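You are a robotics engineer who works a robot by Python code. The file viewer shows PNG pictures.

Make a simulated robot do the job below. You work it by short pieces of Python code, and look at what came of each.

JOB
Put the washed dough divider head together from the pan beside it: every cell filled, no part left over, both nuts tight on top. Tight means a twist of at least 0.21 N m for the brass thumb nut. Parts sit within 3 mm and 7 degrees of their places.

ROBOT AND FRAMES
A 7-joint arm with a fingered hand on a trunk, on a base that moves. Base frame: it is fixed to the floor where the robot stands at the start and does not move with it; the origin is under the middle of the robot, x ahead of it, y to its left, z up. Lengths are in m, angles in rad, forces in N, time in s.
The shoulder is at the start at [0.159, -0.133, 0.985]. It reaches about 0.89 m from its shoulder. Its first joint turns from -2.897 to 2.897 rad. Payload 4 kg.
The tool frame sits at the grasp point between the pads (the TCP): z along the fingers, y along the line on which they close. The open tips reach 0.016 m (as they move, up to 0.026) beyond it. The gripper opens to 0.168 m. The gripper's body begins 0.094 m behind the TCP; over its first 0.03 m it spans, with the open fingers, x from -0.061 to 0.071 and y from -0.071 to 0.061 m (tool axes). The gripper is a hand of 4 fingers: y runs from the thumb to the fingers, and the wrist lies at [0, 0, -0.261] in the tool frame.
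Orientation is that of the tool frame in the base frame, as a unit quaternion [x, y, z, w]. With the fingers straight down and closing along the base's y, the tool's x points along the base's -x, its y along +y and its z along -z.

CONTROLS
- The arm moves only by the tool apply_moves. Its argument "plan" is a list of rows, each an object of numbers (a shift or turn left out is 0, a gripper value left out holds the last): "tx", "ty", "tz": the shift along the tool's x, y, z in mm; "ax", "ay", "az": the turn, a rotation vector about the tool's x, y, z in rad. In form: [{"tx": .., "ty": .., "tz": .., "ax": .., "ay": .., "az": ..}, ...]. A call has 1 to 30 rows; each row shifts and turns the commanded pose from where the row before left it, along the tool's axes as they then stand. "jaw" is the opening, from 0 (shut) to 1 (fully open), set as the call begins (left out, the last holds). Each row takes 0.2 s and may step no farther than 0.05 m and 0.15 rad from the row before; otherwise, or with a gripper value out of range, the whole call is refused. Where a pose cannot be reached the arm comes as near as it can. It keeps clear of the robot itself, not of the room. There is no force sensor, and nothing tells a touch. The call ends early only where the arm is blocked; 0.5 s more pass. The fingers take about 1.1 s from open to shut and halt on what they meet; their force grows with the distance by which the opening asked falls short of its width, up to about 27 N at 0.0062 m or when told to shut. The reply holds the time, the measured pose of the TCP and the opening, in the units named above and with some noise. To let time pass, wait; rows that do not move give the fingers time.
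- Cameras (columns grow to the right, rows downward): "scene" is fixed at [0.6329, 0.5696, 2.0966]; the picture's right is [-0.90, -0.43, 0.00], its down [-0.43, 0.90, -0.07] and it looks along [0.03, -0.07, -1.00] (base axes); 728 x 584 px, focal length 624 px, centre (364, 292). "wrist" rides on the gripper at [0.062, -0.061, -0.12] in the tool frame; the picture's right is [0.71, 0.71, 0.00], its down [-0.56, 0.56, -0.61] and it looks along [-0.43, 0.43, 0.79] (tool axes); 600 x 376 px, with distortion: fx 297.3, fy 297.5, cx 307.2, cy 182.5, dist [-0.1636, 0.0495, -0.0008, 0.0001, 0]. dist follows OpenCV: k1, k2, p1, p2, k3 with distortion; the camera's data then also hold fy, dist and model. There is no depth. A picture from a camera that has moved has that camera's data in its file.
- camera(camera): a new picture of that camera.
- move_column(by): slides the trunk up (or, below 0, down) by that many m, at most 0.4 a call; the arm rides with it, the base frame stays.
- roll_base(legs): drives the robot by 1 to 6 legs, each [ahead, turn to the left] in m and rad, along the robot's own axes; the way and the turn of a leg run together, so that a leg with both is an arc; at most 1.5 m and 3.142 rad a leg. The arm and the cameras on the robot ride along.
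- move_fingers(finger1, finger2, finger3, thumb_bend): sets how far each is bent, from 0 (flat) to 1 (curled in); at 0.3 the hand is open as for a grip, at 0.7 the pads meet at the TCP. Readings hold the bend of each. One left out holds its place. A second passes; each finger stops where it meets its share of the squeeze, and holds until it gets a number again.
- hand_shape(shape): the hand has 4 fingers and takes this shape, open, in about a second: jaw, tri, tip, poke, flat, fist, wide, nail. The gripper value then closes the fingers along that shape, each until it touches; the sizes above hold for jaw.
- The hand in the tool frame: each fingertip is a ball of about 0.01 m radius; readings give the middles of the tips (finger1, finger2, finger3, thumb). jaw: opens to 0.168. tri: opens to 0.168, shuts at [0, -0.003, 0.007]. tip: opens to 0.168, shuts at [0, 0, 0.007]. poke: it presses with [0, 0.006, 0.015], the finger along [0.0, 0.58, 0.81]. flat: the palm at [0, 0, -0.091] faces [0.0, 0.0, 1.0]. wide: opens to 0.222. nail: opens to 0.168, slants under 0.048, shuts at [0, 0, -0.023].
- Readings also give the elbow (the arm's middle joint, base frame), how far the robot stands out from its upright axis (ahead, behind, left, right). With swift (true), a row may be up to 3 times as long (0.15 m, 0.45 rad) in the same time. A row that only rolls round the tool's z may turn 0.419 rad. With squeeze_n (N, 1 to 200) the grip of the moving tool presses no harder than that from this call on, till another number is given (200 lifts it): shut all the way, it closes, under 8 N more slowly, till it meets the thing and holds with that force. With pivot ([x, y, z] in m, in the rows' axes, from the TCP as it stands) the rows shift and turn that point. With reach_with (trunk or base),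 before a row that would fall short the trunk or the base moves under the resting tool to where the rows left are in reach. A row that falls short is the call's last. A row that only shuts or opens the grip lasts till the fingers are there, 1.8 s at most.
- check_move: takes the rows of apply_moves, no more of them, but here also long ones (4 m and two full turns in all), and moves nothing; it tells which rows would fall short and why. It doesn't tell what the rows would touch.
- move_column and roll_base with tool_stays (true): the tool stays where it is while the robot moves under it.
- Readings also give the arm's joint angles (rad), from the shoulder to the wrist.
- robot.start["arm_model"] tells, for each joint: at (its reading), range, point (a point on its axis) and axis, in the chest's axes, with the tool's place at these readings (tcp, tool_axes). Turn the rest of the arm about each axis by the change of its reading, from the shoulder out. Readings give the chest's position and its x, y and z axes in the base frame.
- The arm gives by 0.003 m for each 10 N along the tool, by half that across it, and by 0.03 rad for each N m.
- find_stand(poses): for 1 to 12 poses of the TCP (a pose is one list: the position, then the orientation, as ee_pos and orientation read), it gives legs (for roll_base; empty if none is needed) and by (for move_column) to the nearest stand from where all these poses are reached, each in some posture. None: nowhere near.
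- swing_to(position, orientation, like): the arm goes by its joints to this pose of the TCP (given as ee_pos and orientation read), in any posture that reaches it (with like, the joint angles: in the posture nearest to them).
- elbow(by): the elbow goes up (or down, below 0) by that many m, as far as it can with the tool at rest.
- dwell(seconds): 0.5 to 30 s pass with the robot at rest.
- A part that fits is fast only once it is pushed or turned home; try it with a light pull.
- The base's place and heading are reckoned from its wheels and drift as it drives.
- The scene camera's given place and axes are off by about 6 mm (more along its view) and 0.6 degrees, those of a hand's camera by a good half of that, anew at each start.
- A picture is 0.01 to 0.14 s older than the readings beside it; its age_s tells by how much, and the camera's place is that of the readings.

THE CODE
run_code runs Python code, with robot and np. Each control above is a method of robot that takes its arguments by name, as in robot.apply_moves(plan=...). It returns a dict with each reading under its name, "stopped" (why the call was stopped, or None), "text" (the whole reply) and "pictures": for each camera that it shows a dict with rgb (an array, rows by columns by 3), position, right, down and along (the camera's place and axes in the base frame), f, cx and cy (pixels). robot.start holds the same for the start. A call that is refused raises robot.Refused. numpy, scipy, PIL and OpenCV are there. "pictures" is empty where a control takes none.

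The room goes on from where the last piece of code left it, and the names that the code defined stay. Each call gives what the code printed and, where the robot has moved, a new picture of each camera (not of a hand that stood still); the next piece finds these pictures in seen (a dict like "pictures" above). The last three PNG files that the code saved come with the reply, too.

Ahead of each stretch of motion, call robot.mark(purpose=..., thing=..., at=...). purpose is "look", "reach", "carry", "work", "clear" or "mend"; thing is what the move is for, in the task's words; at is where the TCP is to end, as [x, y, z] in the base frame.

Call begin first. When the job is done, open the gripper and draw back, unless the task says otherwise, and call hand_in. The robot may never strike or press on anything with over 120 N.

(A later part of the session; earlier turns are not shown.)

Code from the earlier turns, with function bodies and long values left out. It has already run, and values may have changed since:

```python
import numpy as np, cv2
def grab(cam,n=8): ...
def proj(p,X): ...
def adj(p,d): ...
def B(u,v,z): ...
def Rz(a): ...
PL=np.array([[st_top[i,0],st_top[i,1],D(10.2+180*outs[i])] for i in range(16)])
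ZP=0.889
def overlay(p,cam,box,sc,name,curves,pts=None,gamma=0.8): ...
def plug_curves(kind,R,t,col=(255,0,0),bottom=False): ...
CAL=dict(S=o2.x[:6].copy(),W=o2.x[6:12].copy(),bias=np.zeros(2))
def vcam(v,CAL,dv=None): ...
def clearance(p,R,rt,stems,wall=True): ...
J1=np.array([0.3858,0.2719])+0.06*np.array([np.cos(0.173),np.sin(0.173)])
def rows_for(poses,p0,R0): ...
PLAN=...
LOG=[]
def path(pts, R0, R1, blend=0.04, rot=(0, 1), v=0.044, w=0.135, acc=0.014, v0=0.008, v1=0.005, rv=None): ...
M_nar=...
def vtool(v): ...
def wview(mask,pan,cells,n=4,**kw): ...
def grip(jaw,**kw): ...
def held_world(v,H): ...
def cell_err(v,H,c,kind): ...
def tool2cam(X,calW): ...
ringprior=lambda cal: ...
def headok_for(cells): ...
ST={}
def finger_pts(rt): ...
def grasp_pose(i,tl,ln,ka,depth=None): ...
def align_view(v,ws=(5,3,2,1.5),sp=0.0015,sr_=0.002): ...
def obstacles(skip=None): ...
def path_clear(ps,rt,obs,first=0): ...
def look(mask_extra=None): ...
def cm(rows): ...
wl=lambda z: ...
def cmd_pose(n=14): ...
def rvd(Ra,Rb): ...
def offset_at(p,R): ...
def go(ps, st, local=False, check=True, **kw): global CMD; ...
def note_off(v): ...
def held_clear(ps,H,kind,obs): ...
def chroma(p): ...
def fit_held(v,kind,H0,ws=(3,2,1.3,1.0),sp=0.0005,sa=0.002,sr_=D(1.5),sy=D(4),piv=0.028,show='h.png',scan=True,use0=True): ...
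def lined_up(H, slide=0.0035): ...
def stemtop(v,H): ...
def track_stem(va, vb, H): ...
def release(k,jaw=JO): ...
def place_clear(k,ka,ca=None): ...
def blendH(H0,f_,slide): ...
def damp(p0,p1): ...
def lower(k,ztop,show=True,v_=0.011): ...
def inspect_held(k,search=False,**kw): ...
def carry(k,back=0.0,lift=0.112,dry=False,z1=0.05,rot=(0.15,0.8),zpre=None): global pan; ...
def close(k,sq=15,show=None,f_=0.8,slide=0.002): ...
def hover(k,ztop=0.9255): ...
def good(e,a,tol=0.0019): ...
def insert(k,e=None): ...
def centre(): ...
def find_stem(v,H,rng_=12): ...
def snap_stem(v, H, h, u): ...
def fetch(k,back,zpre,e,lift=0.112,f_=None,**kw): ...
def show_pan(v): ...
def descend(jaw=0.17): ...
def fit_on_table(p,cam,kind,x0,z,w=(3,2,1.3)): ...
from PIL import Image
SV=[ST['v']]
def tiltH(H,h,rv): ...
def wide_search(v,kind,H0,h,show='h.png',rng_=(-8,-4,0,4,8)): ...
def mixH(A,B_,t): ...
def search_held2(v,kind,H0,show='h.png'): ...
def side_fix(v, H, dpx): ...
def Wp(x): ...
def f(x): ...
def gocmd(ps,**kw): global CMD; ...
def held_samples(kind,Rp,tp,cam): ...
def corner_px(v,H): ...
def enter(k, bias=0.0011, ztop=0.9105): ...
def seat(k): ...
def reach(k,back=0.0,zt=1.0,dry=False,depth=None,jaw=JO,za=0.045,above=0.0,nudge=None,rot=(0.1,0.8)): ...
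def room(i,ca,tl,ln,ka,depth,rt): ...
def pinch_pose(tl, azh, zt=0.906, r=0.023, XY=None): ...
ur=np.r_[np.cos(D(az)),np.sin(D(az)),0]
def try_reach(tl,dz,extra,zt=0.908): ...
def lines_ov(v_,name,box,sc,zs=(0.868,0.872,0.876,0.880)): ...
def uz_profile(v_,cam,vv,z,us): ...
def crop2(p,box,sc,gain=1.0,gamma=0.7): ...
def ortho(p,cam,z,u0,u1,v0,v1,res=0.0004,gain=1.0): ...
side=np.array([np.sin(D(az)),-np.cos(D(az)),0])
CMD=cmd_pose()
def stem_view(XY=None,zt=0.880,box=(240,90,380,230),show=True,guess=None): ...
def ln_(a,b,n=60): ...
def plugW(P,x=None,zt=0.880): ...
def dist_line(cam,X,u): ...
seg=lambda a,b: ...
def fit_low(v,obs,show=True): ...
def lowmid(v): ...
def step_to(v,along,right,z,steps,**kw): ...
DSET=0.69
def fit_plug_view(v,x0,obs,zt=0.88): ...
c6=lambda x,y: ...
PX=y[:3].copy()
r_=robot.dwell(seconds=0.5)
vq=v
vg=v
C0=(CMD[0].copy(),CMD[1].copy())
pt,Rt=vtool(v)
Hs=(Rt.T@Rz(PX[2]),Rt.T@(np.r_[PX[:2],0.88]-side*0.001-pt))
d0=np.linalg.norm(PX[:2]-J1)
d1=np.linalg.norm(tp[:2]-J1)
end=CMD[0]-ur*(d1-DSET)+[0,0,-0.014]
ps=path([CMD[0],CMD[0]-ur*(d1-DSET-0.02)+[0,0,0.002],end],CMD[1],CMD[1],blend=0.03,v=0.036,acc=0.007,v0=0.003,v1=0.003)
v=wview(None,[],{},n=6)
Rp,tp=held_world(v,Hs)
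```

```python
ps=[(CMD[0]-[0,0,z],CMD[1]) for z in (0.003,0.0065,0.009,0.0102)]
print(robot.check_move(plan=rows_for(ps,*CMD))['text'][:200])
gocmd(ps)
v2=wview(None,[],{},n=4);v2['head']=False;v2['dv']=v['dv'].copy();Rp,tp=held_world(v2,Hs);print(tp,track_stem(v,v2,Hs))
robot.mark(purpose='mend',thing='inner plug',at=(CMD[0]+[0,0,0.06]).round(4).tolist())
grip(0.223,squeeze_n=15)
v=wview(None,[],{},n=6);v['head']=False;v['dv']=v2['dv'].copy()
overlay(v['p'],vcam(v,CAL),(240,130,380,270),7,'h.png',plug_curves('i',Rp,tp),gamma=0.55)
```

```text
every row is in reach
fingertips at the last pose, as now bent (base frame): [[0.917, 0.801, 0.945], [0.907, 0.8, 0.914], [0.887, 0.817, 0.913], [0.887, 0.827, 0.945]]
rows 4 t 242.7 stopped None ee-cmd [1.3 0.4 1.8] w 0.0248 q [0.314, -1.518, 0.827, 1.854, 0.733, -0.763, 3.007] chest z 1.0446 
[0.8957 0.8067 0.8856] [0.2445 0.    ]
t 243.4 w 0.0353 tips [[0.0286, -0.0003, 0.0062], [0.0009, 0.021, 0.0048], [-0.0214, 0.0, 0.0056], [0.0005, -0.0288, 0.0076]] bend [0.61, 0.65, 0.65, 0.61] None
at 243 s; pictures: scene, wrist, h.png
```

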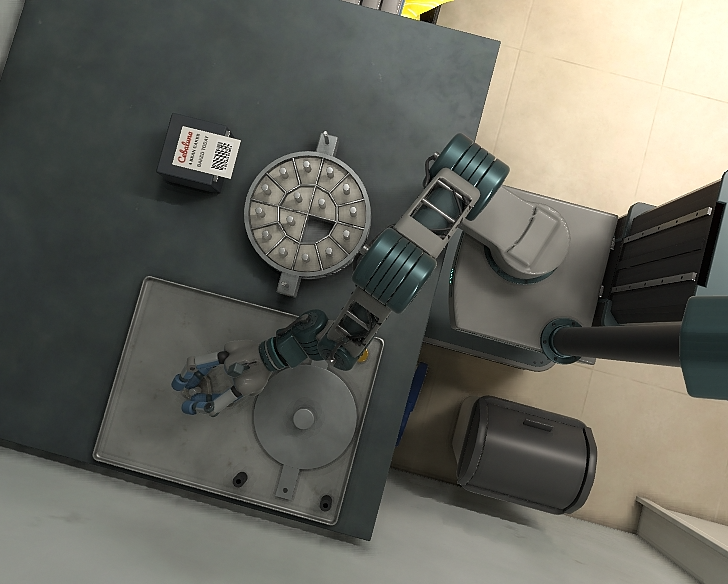

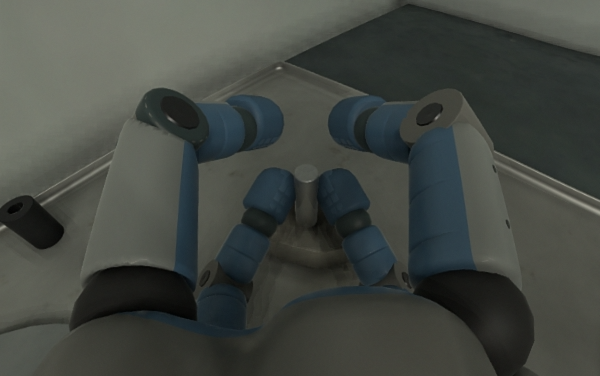

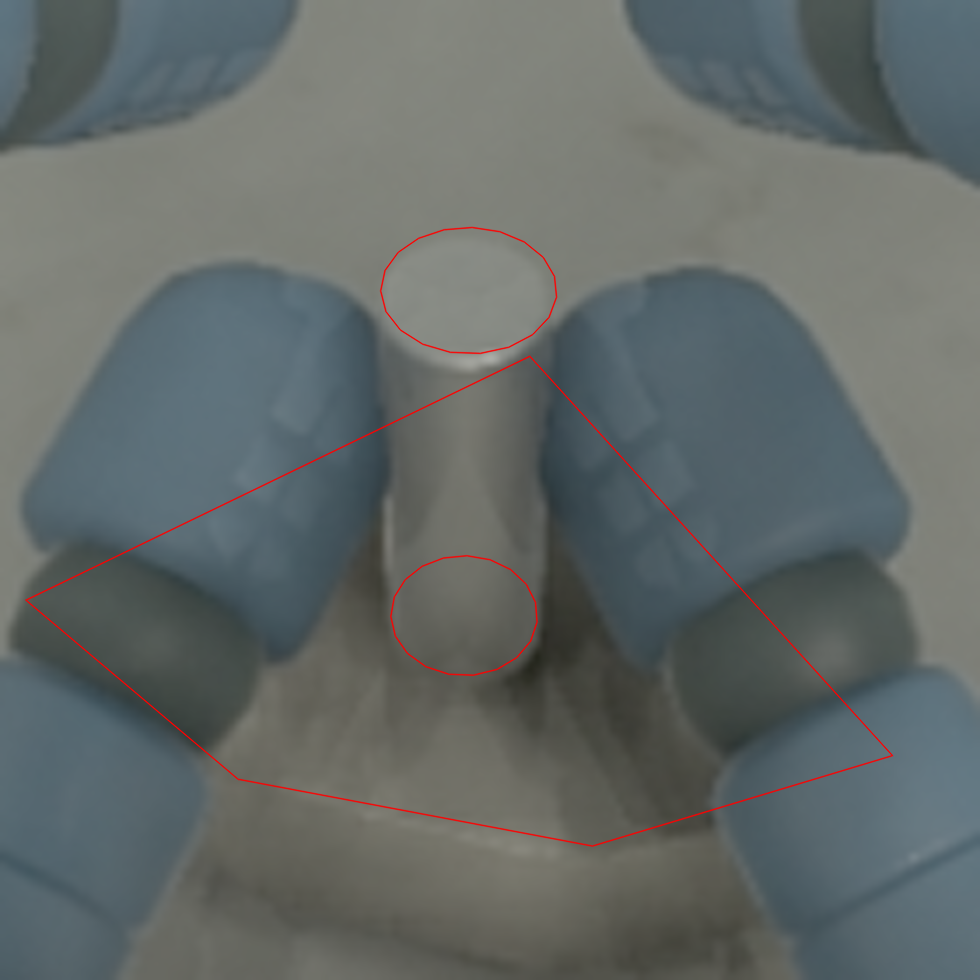

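```python
grip(0.30)
v=wview(None,[],{},n=4);v['head']=False;v['dv']=v2['dv'].copy()
overlay(v['p'],vcam(v,CAL),(240,130,380,270),7,'h.png',plug_curves('i',Rp,tp),gamma=0.55)
```

```text
t 244.0 w 0.0504 tips [[0.0344, 0.0004, 0.0071], [0.0002, 0.0352, 0.006], [-0.0348, 0.0006, 0.0058], [-0.001, -0.0339, 0.007]] bend [0.58, 0.58, 0.58, 0.58] None
at 244 s; pictures: scene, wrist, h.png
```

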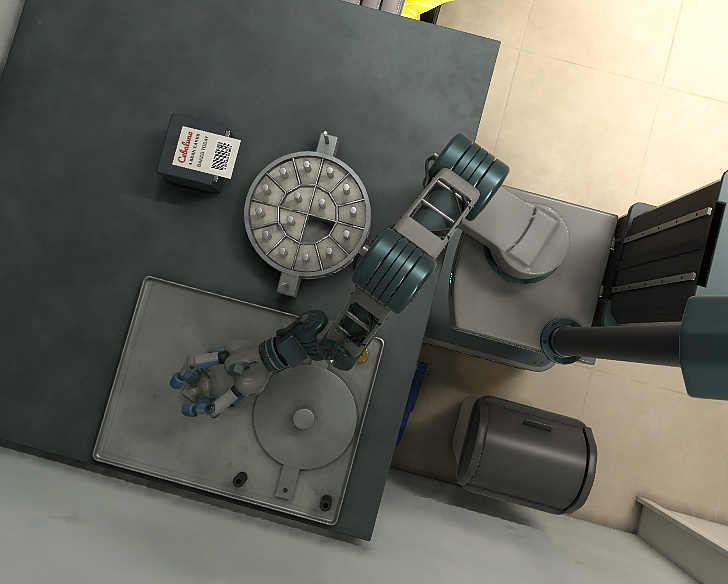

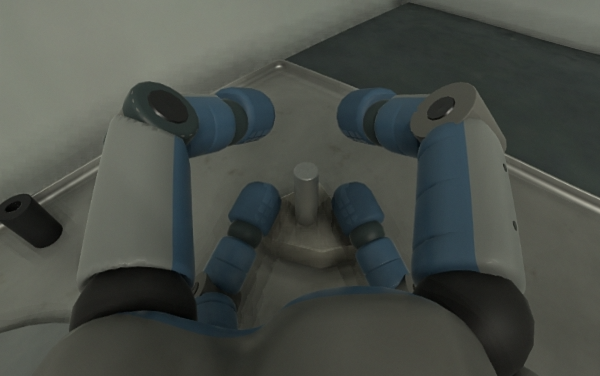

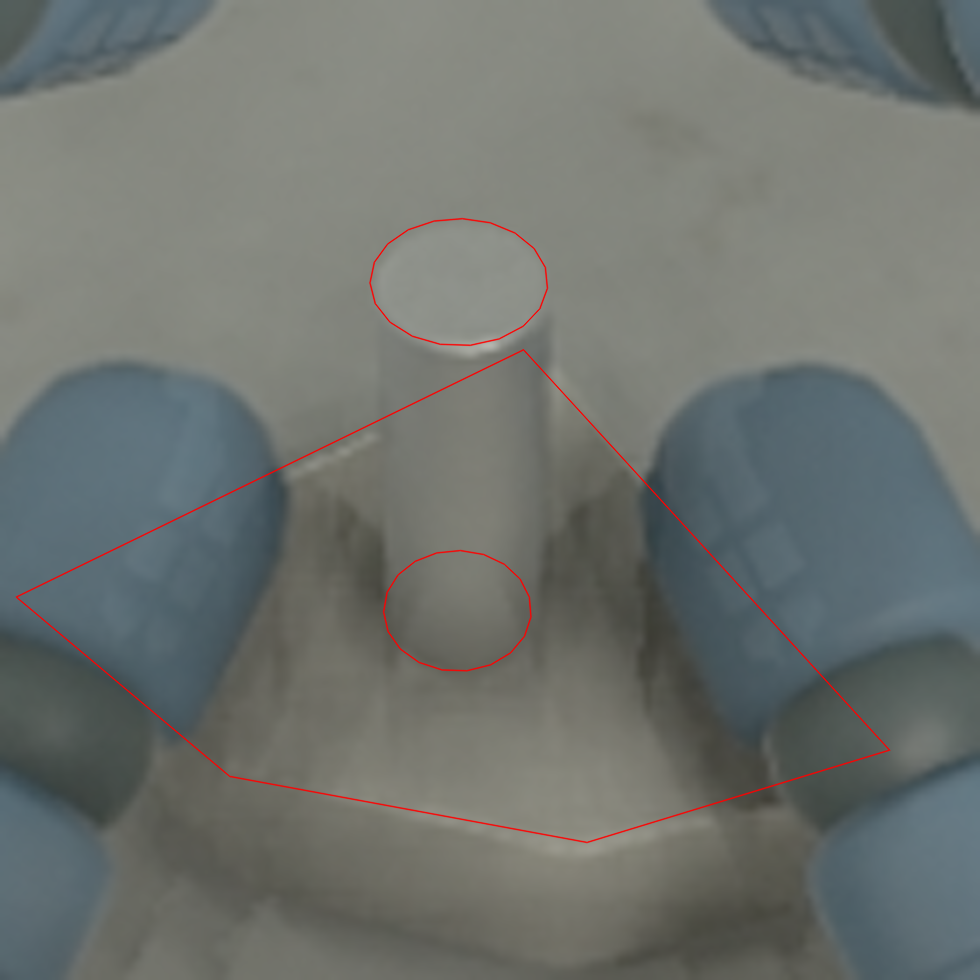

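```python
SV.append(v)
r_=robot.move_column(by=0.06);LOG.append(r_);print(r_['time'],r_['ee_pos'],r_['joint angles'],r_['chest position'],r_['stopped'])
CMD=cmd_pose()
pq=grab('scene',8);camq=adj(pq,CAL['S']);x0=np.r_[tp[:2],np.arctan2(Rp[1,0],Rp[0,0])]
overlay(pq,camq,(160,350,260,440),9,'s.png',plug_curves('i',Rz(x0[2]),np.r_[x0[:2],ZP]),gamma=0.7)
v=wview(None,[],{},n=6);v['head']=False;v['dv']=v2['dv'].copy();SV.append(v)
overlay(v['p'],vcam(v,CAL),(220,170,400,330),5,'h.png',plug_curves('i',Rz(x0[2]),np.r_[x0[:2],ZP]),gamma=0.55);print(x0)
```

```text
245.3 [0.8961, 0.8074, 0.9859] [0.309, -1.511, 0.82, 1.859, 0.733, -0.763, 3.005] [0.3846, 0.2727, 1.103] None
cmd fit rms 0.26 tips [[0.0348, -0.0, 0.0069], [-0.0002, 0.035, 0.006], [-0.0351, -0.0, 0.006], [-0.0, -0.0349, 0.0071]]
[ 0.8957  0.8067 -2.4787]
at 245 s; pictures: scene, wrist, s.png, h.png
```

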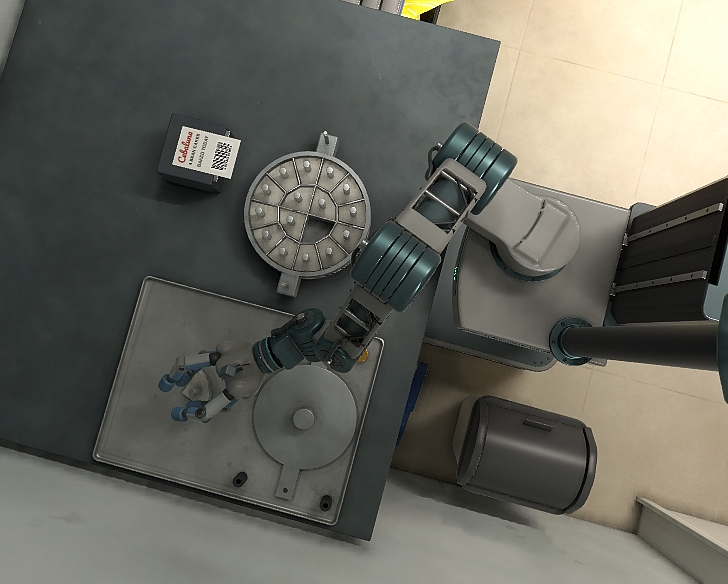

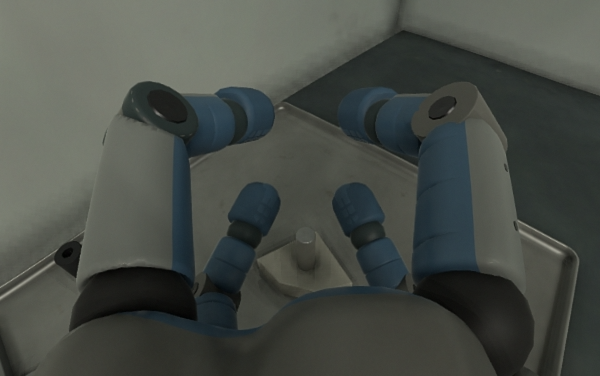

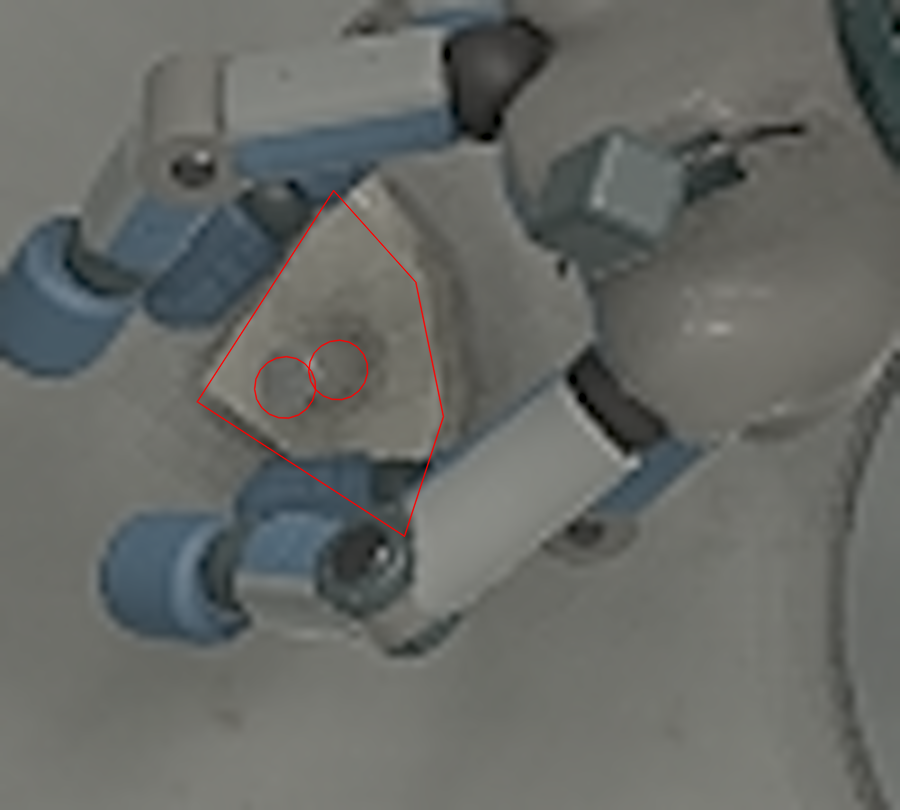

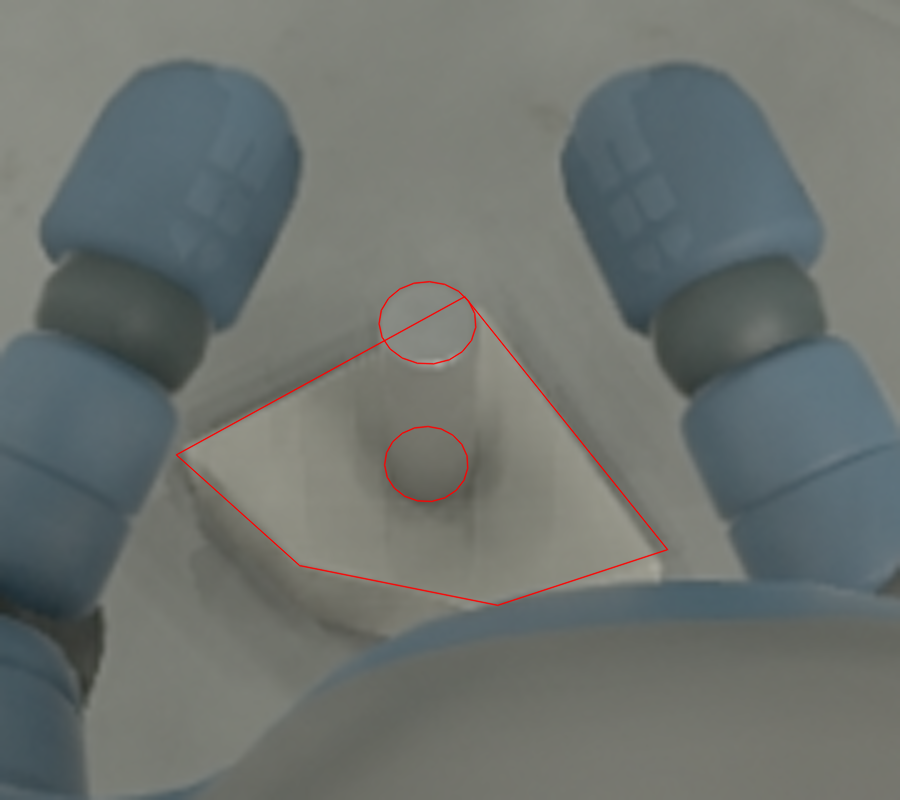

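```python
xa,n1,n2=fit_on_table(pq,camq,'i',x0+[-0.0015,0,0],ZP);print(xa,np.degrees(xa[2]),n1,n2)
xb,n1,n2=fit_on_table(v['p'],vcam(v,CAL),'i',x0,ZP);print(xb,np.degrees(xb[2]),n1,n2)
overlay(pq,camq,(160,350,260,440),9,'s.png',plug_curves('i',Rz(xa[2]),np.r_[xa[:2],ZP]),gamma=0.7)
PL[12]=np.r_[0.7*xa[:2]+0.3*xb[:2],(0.5*xa[2]+0.5*xb[2])%(2*np.pi)];pan=[12]
oy=np.degrees(PL[12,2])
for dk in (-75,-65,-60,-55,-45,-30): print(dk,[room(12,145,0,0,oy+dk,0.018,rt) for rt in (0.014,0.0215)])
PLAN[8]=(12,145,0,0,oy-55);g,R=grasp_pose(12,0,0,oy-55,0.0185);st=vtool(v)
ps=path([st[0],np.r_[g[:2],0.965],g],st[1],R,blend=0.005,rot=(0,0.42),v0=0.0005,v1=0.003,acc=0.008,w=0.14)
print(len(ps),path_clear(ps,0.0215,obstacles(12)))
for p,R_ in ps: print(p.round(3),round(float(np.degrees(np.arccos(np.clip(-R_[2,2],-1,1)))),0),np.round(clearance(p,R_,0.0215,obstacles()),3),round(float(np.linalg.norm((p-0.261*R_[:,2])[:2]-J1)),3))
print(robot.check_move(plan=rows_for(ps,*st))['text'])
```

```text
[ 0.8962  0.8041 -2.5213] -144.4572913837246 41 70
[ 0.8956  0.8057 -2.5418] -145.63662873786686 48 70
-75 [0.0033, 0.0001]
-65 [0.007, 0.0048]
-60 [0.0081, 0.0051]
-55 [0.007, 0.0037]
-45 [0.0062, 0.0027]
-30 [0.0086, 0.0057]
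20 [0.0575 0.1381 0.8945]
[0.895 0.806 0.98 ] 77.0 [0.029 0.18  0.943] 0.437
[0.896 0.805 0.978] 73.0 [0.026 0.18  0.941] 0.444
[0.896 0.805 0.976] 69.0 [0.023 0.18  0.941] 0.455
[0.896 0.805 0.975] 65.0 [0.02  0.18  0.941] 0.469
[0.896 0.805 0.973] 60.0 [0.018 0.181 0.942] 0.484
[0.896 0.805 0.971] 56.0 [0.017 0.182 0.941] 0.502
[0.896 0.805 0.97 ] 51.0 [0.015 0.183 0.939] 0.52
[0.897 0.805 0.968] 45.0 [0.015 0.183 0.938] 0.539
[0.897 0.805 0.967] 40.0 [0.014 0.182 0.938] 0.559
[0.897 0.805 0.965] 35.0 [0.014 0.18  0.937] 0.579
[0.897 0.805 0.964] 29.0 [0.015 0.173 0.937] 0.599
[0.897 0.804 0.962] 24.0 [0.015 0.165 0.937] 0.618
[0.897 0.804 0.961] 18.0 [0.016 0.157 0.937] 0.637
[0.897 0.804 0.959] 13.0 [0.017 0.151 0.937] 0.655
[0.897 0.804 0.957] 7.0 [0.017 0.144 0.937] 0.672
[0.897 0.804 0.954] 1.0 [0.017 0.139 0.936] 0.688
[0.897 0.804 0.948] 0.0 [0.012 0.138 0.93 ] 0.691
[0.897 0.804 0.934] 0.0 [0.004 0.138 0.916] 0.691
[0.897 0.804 0.919] 0.0 [0.004 0.138 0.901] 0.691
[0.897 0.804 0.912] 0.0 [0.004 0.138 0.895] 0.691
every row is in reach
fingertips at the last pose, as now bent (base frame): [[0.882, 0.837, 0.909], [0.928, 0.821, 0.91], [0.912, 0.774, 0.91], [0.865, 0.791, 0.909]]
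at 245 s; pictures: scene, wrist, s.png
```

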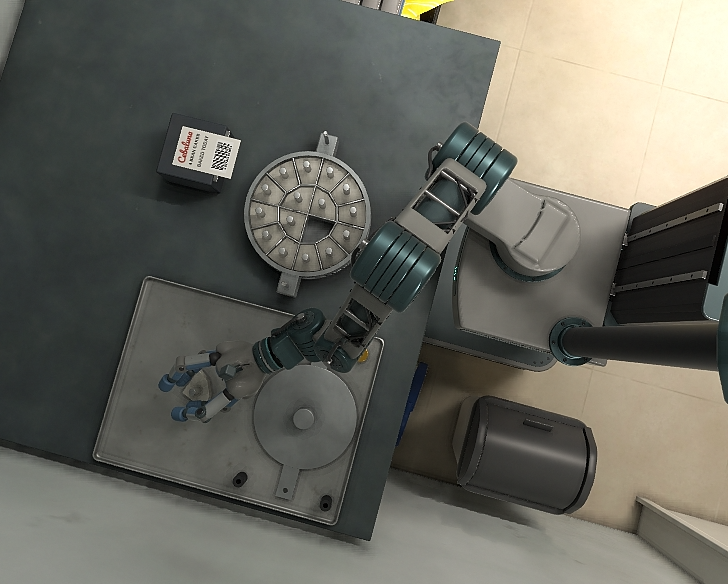

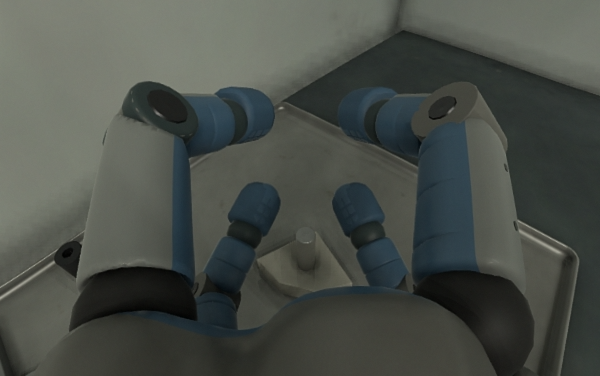

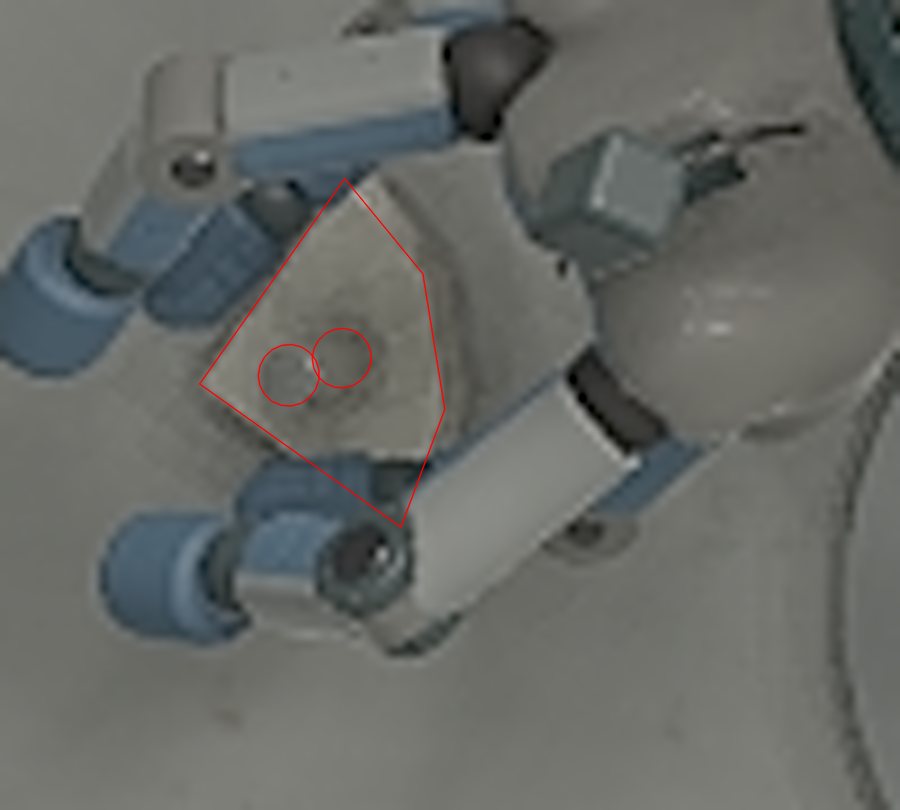

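```python
PLAN[8]=(12,145,0,0,oy-60);g,R=grasp_pose(12,0,0,oy-60,0.0185);st=vtool(v)
ps=path([st[0],np.r_[g[:2],0.972],g],st[1],R,blend=0.004,rot=(0,0.33),v0=0.0005,v1=0.003,acc=0.007,w=0.14)
robot.mark(purpose='reach',thing='inner plug',at=g.round(4).tolist())
go(ps,st,jaw=0.16);ST.update(g=(g,R),k=8);v=look();pt,Rt=vtool(v);e=pt-g;print('off target',(e*1e3).round(1));show_pan(v);SV.append(v)
```

```text
rows 21 t 249.8 stopped None ee-cmd [1.2 0.3 2.7] w 0.0265 q [-0.26, -0.513, 1.304, 0.26, -0.298, 1.58, 0.901] chest z 1.1031 
view: n 28 mad 0.10 dv mm [ 1.7 -1.6 -0.5] mrad [ 0.4 -0.5 -1.3] sd [0.35 0.26 0.52]
off target [ 0.8 -1.   2.2]
at 250 s; pictures: scene, wrist, w.png
```

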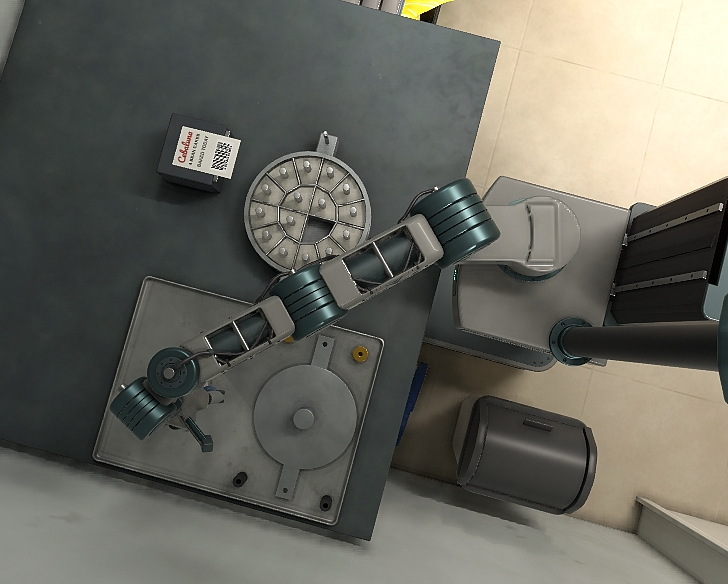

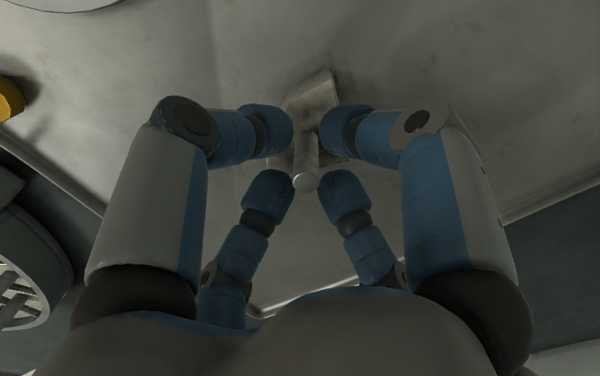

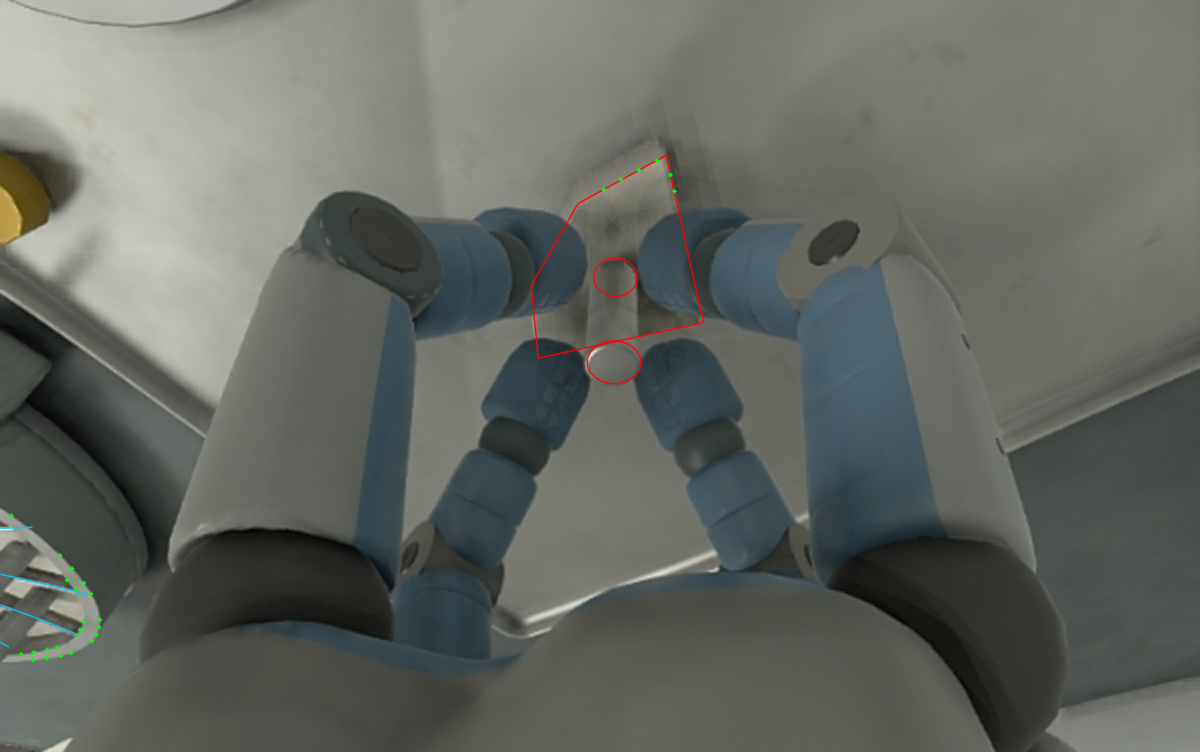

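```python
close(8,sq=20);ST['H'],ST['h']=blendH(ST['H0'],0.2,0.0005)
r=carry(8,back=0.025,lift=0.108,z1=0.025,rot=(0.12,0.75),zpre=0.934);print(LOG[-1]['gripper_width'])
```

```text
t 251.2 w 0.0092 tips [[0.0127, -0.0004, 0.0068], [0.0002, 0.012, 0.0066], [-0.0115, 0.0, 0.0061], [0.0003, -0.0128, 0.0066]] bend [0.68, 0.69, 0.69, 0.67] None
view: n 21 mad 0.09 dv mm [ 0.5  0.1 -0.4] mrad [0.6 0.2 0.4] sd [0.86 1.29 0.78]
ring - stem mm [-0.2  0.7] grip height 0.0232
held: score 47/57 n [12, 28, 0, 14, 0] res [0.27, 0.0, None, 0.07, None] mad 0.16 dx mm [-0.3  -0.86  0.78] deg [-0.68 -0.85 -0.35] sd [0.19 0.31 0.51] [0.39 0.21 0.33]
clear hand [0.0296 0.1306 0.9049] plug 0.0155 rows 18
rows 18 t 255.3 stopped None ee-cmd [-2.3 -0.9 -1.1] w 0.0097 q [1.518, -2.084, 0.607, 1.358, -0.002, 1.18, 1.614] chest z 1.1074 
stem at [314.4 174.6] best [(40.8, 1.0, 0.005), (39.5, 1.0, 0.002), (36.8, 1.0, -0.001)]
held: score 46/63 n [10, 16, 6, 16, 5] res [0.05, -0.04, -0.04, -0.06, 0.35] mad 0.18 dx mm [ 0.01 -0.01  0.  ] deg [-0.   -0.01 -0.01] sd [0.25 0.29 0.53] [0.4  0.25 0.35]
grip off [3.  1.8 0.2]
view: n 30 mad 0.14 dv mm [-0.5 -2.5  0.2] mrad [-1.   0.3 -0.2] sd [0.44 0.44 0.28]
axis [ 0.051  0.034 -0.998] grip height 0.0301
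bottom off (out,side) mm [1.3  2.88] top z 0.9268 turn deg [ 2.49 -2.63 -3.06]
act-cmd [-1.  -2.8 -1.6] [-1.8  1.1 -1.2]
0.0097
at 255 s; pictures: scene, wrist, h.png, w.png
```

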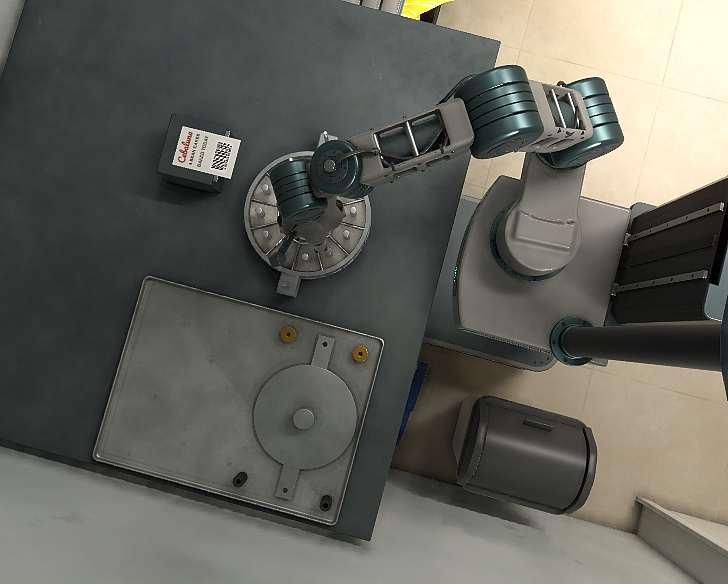

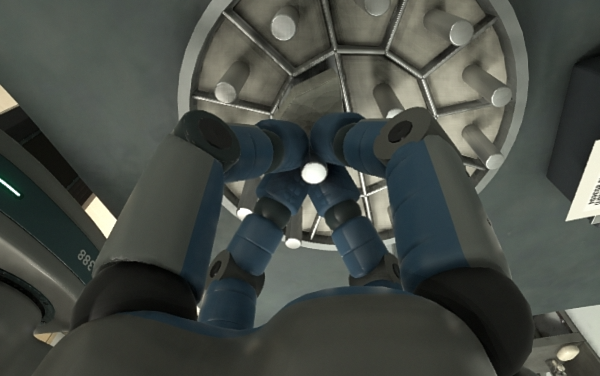

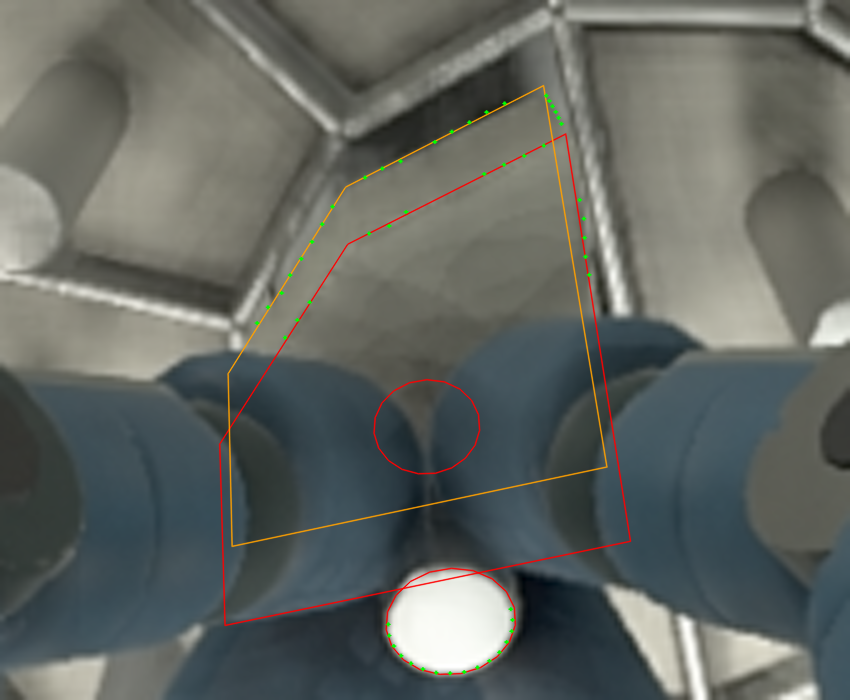

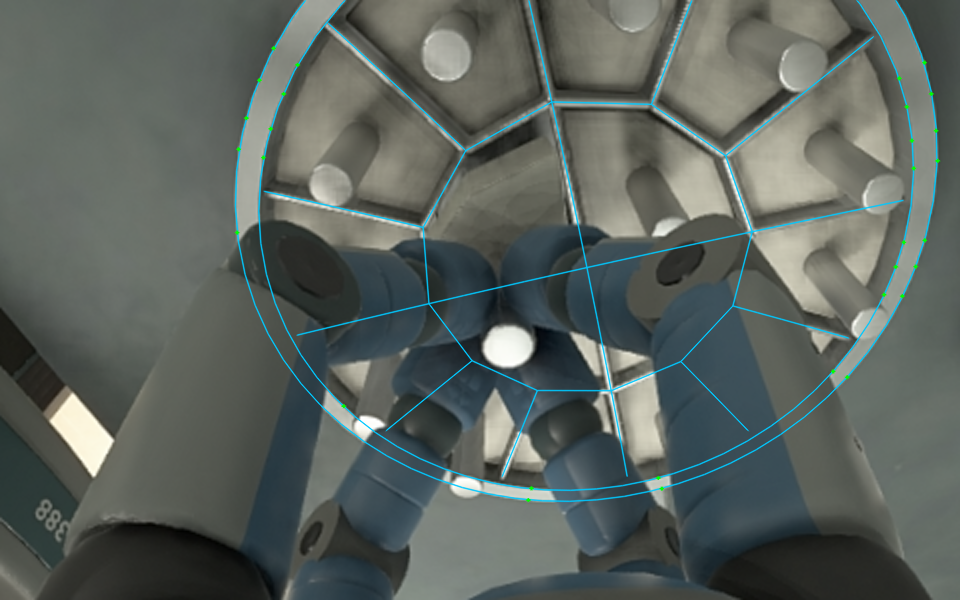

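```python
SV.append(ST['v']);e,a=hover(8,0.9235)
```

```text
clear hand [0.0269 0.4561 0.9419] plug 0.0196
rows 2 t 256.2 stopped None ee-cmd [-1.1  0.9 -1.6] w 0.0098 q [1.484, -2.089, 0.539, 1.475, 0.072, 1.075, 1.534] chest z 1.1041 
held: score 41/63 n [10, 18, 5, 16, 0] res [-0.05, 0.01, -0.06, -0.09, None] mad 0.18 dx mm [ 0.05  0.16 -0.04] deg [-0.23  0.06 -0.14] sd [0.17 0.2  0.36] [0.3  0.2  0.29]
view: n 29 mad 0.14 dv mm [ 0.5 -1.8  0.3] mrad [-1.  -0.9 -0. ] sd [0.42 0.43 0.31]
axis [ 0.047  0.034 -0.998] grip height 0.0301
bottom off (out,side) mm [-0.52 -1.32] top z 0.9228 turn deg [-0.39 -0.01 -0.03]
act-cmd [-0.2 -1.8 -2.3] [1.3 0.5 0.8]
at 256 s; pictures: scene, wrist, h.png, w.png
```

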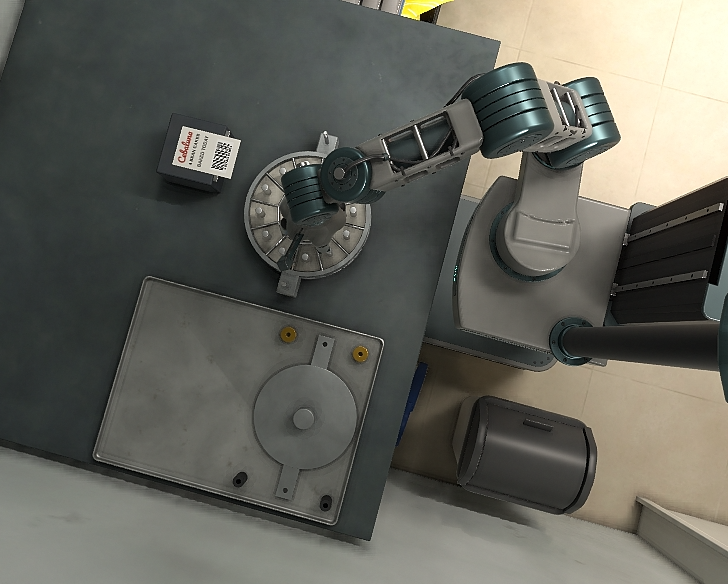

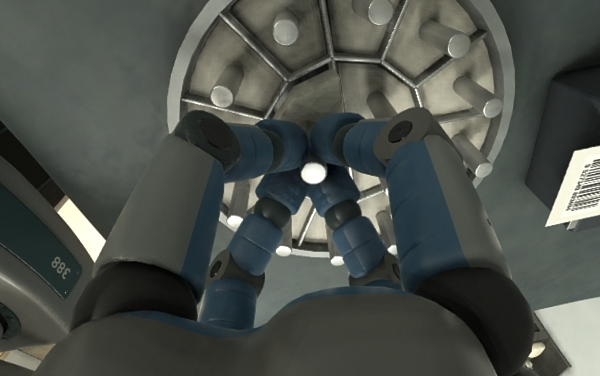

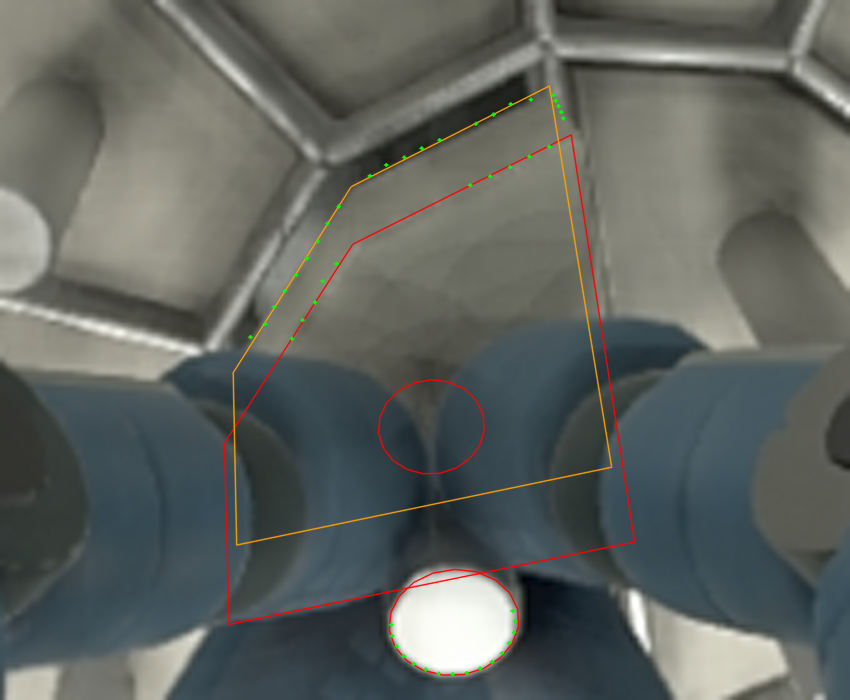

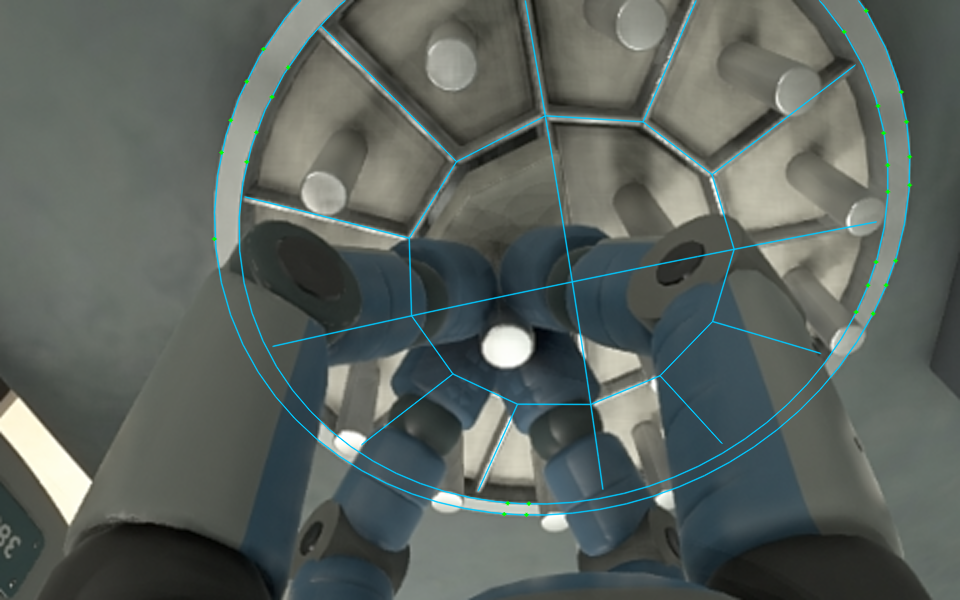

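```python
SV.append(ST['v']);c_true=ST['c'].copy();ST['c']=c_true+np.r_[(Rz(c_true[2])@[0.0004,0.0005,0])[:2],0]
d,z=lower(8,0.9125);ST['c']=c_true
if np.abs(d).max()<1.5 and z<0.9148: print(seat(8));SV.append(ST['v'])
else: print('CHECK')
```

```text
rows 3 t 257.3 stopped None ee-cmd [-1.5 -0.1 -1. ] w 0.0098 q [1.436, -2.051, 0.524, 1.541, 0.066, 1.025, 1.55] chest z 1.1048 
view: n 30 mad 0.19 dv mm [ 0.7 -2.8 -1.2] mrad [-1.  -0.5 -0.1] sd [0.4  0.41 0.29]
bottom off (out,side) mm [-0.19 -0.88] top z 0.9125 turn deg [-0.35 -0.02 -0.04]
stem top moved px [-0.5  0. ]
act-cmd [-0.4 -1.8 -2.3] [ 6.4 -2.7  0. ]
rows 3 t 258.4 stopped None ee-cmd [-0.7 -0.7  0.7] w 0.0099 q [1.438, -2.044, 0.557, 1.56, 0.058, 0.974, 1.55] chest z 1.1048 
view: n 30 mad 0.15 dv mm [ 0.8 -1.5  0.6] mrad [-1.4 -0.6  0. ] sd [0.36 0.37 0.27]
bottom off (out,side) mm [-1.44 -0.27] top z 0.8932 turn deg [-0.3  -0.05  0.09]
stem top moved px [0.4 0. ]
act-cmd [ 0.9 -2.7 -0.3] [ 6.  -1.8  2.3]
t 259.4 w 0.0243 tips [[0.0217, -0.0001, 0.0067], [0.0007, 0.0204, 0.0064], [-0.0206, -0.0002, 0.0057], [-0.0007, -0.0206, 0.0063]] bend [0.64, 0.65, 0.65, 0.64] None
view: n 26 mad 0.13 dv mm [ 0.8 -1.7  0.8] mrad [-0.8 -0.5  0. ] sd [0.37 0.38 0.3 ]
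act-cmd [ 1.2 -2.7 -0.1] [ 6.8 -4.4 -0.2]
True
at 259 s; pictures: scene, wrist, h.png, r.png
```

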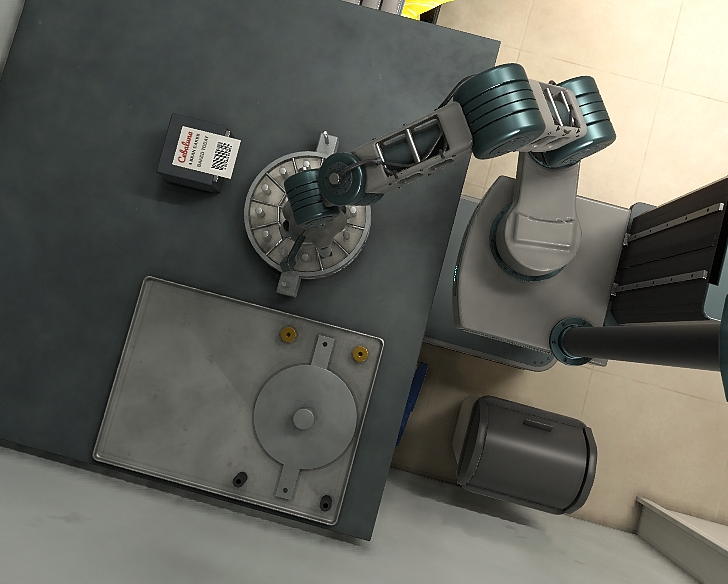

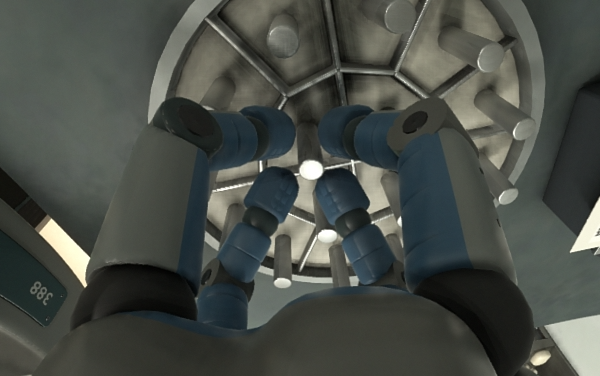

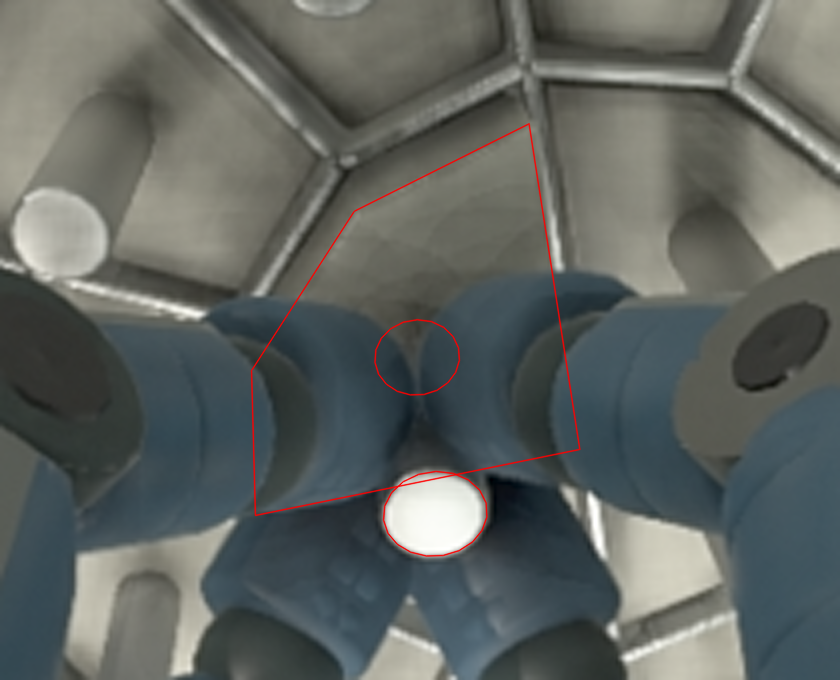

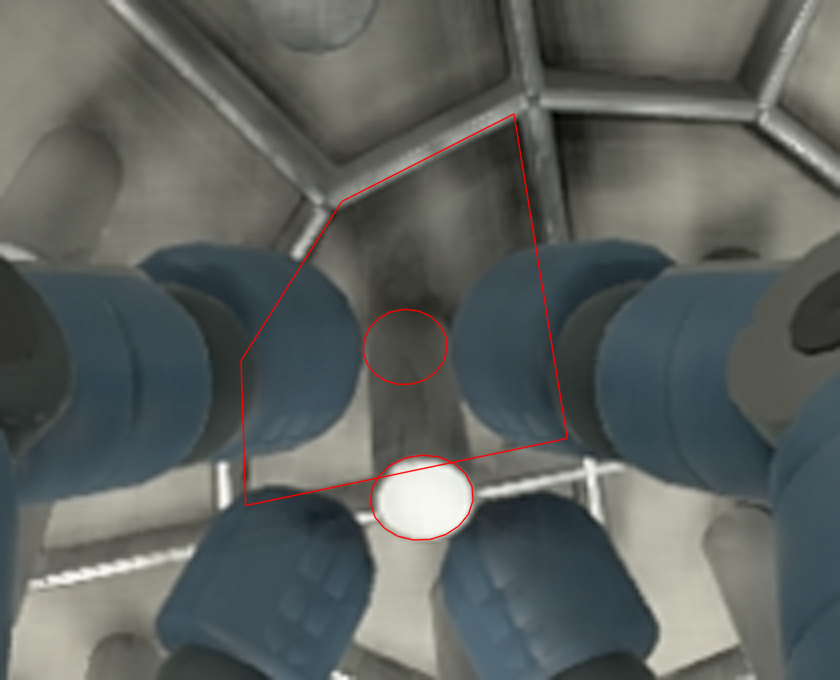

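```python
pS=grab('scene',12);camS=adj(pS,CAL['S'])
Image.fromarray(ortho(pS,camS,0.872,0.06,0.36,0.62,1.02,res=0.00035,gain=1.2)).save('s.png')
print(len(SV))
def sheet(items,name,sc=5,w=90,h=80,gain=1.3,cols=3):
    ims=[]
    for p,cam,X,cur in items:
        u=proj(cam,X)[0];H_,W_=p['rgb'].shape[:2];x0=int(np.clip(u[0]-w/2,0,W_-w));y0=int(np.clip(u[1]-h/2,0,H_-h))
        im=crop2(p,(x0,y0,x0+w,y0+h),sc,gain).copy()
        for C,col in cur:
            q=(proj(cam,C)-[x0,y0])*sc-0.5;cv2.polylines(im,[(q*16).astype(np.int32)],False,col,1,cv2.LINE_AA,4)
        cv2.putText(im,'%d,%d'%(x0,y0),(4,14),0,0.5,(255,255,0),1);ims.append(im)
    while len(ims)%cols: ims.append(ims[0]*0)
    Image.fromarray(np.vstack([np.hstack(ims[i:i+cols]) for i in range(0,len(ims),cols)])).save(name)
def seen_in(X,views=None):
    o=[]
    for j,v_ in enumerate(views or SV):
        cam=vcam(v_,CAL);d_=X-cam['position']
        if d_@cam['along']/np.linalg.norm(d_)<0.55: continue
        u=proj(cam,X)[0]
        if 8<u[0]<592 and 8<u[1]<368 and not M_nar[int(u[1]),int(u[0])]: o.append((j,u.round(0).tolist(),round(float(np.linalg.norm(d_)),2)))
    return o
for nm,X in (('S1',B(0.28,0.97,0.89)),('S2',B(0.11,0.97,0.89)),('N1',np.array([0.787,0.633,0.875])),('N2',np.array([0.646,0.608,0.875])),('knob',np.array([0.68,0.76,0.89])),('hole',np.array([0.716,0.62,0.87])),('A',np.array([0.8775,0.2658,0.95])),('B',np.array([0.8257,0.5501,0.95]))): print(nm,seen_in(X))
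```

```text
27
S1 [(0, [509.0, 37.0], 0.18), (15, [557.0, 320.0], 0.59), (16, [570.0, 341.0], 0.58), (21, [14.0, 219.0], 0.25), (22, [68.0, 261.0], 0.29)]
S2 []
N1 [(4, [531.0, 235.0], 0.37), (5, [548.0, 258.0], 0.35), (6, [109.0, 16.0], 0.19)]
N2 [(12, [587.0, 184.0], 0.39)]
knob [(12, [570.0, 278.0], 0.5), (13, [575.0, 294.0], 0.49)]
hole [(4, [576.0, 175.0], 0.35), (12, [520.0, 217.0], 0.38), (13, [528.0, 236.0], 0.37), (15, [554.0, 169.0], 0.34), (16, [580.0, 196.0], 0.32)]
A [(5, [70.0, 267.0], 0.22), (7, [217.0, 61.0], 0.14), (8, [215.0, 65.0], 0.13), (9, [208.0, 92.0], 0.11), (10, [196.0, 78.0], 0.1), (12, [81.0, 25.0], 0.17)]
B [(1, [497.0, 134.0], 0.18), (2, [536.0, 181.0], 0.15)]
at 259 s; pictures: s.png
```

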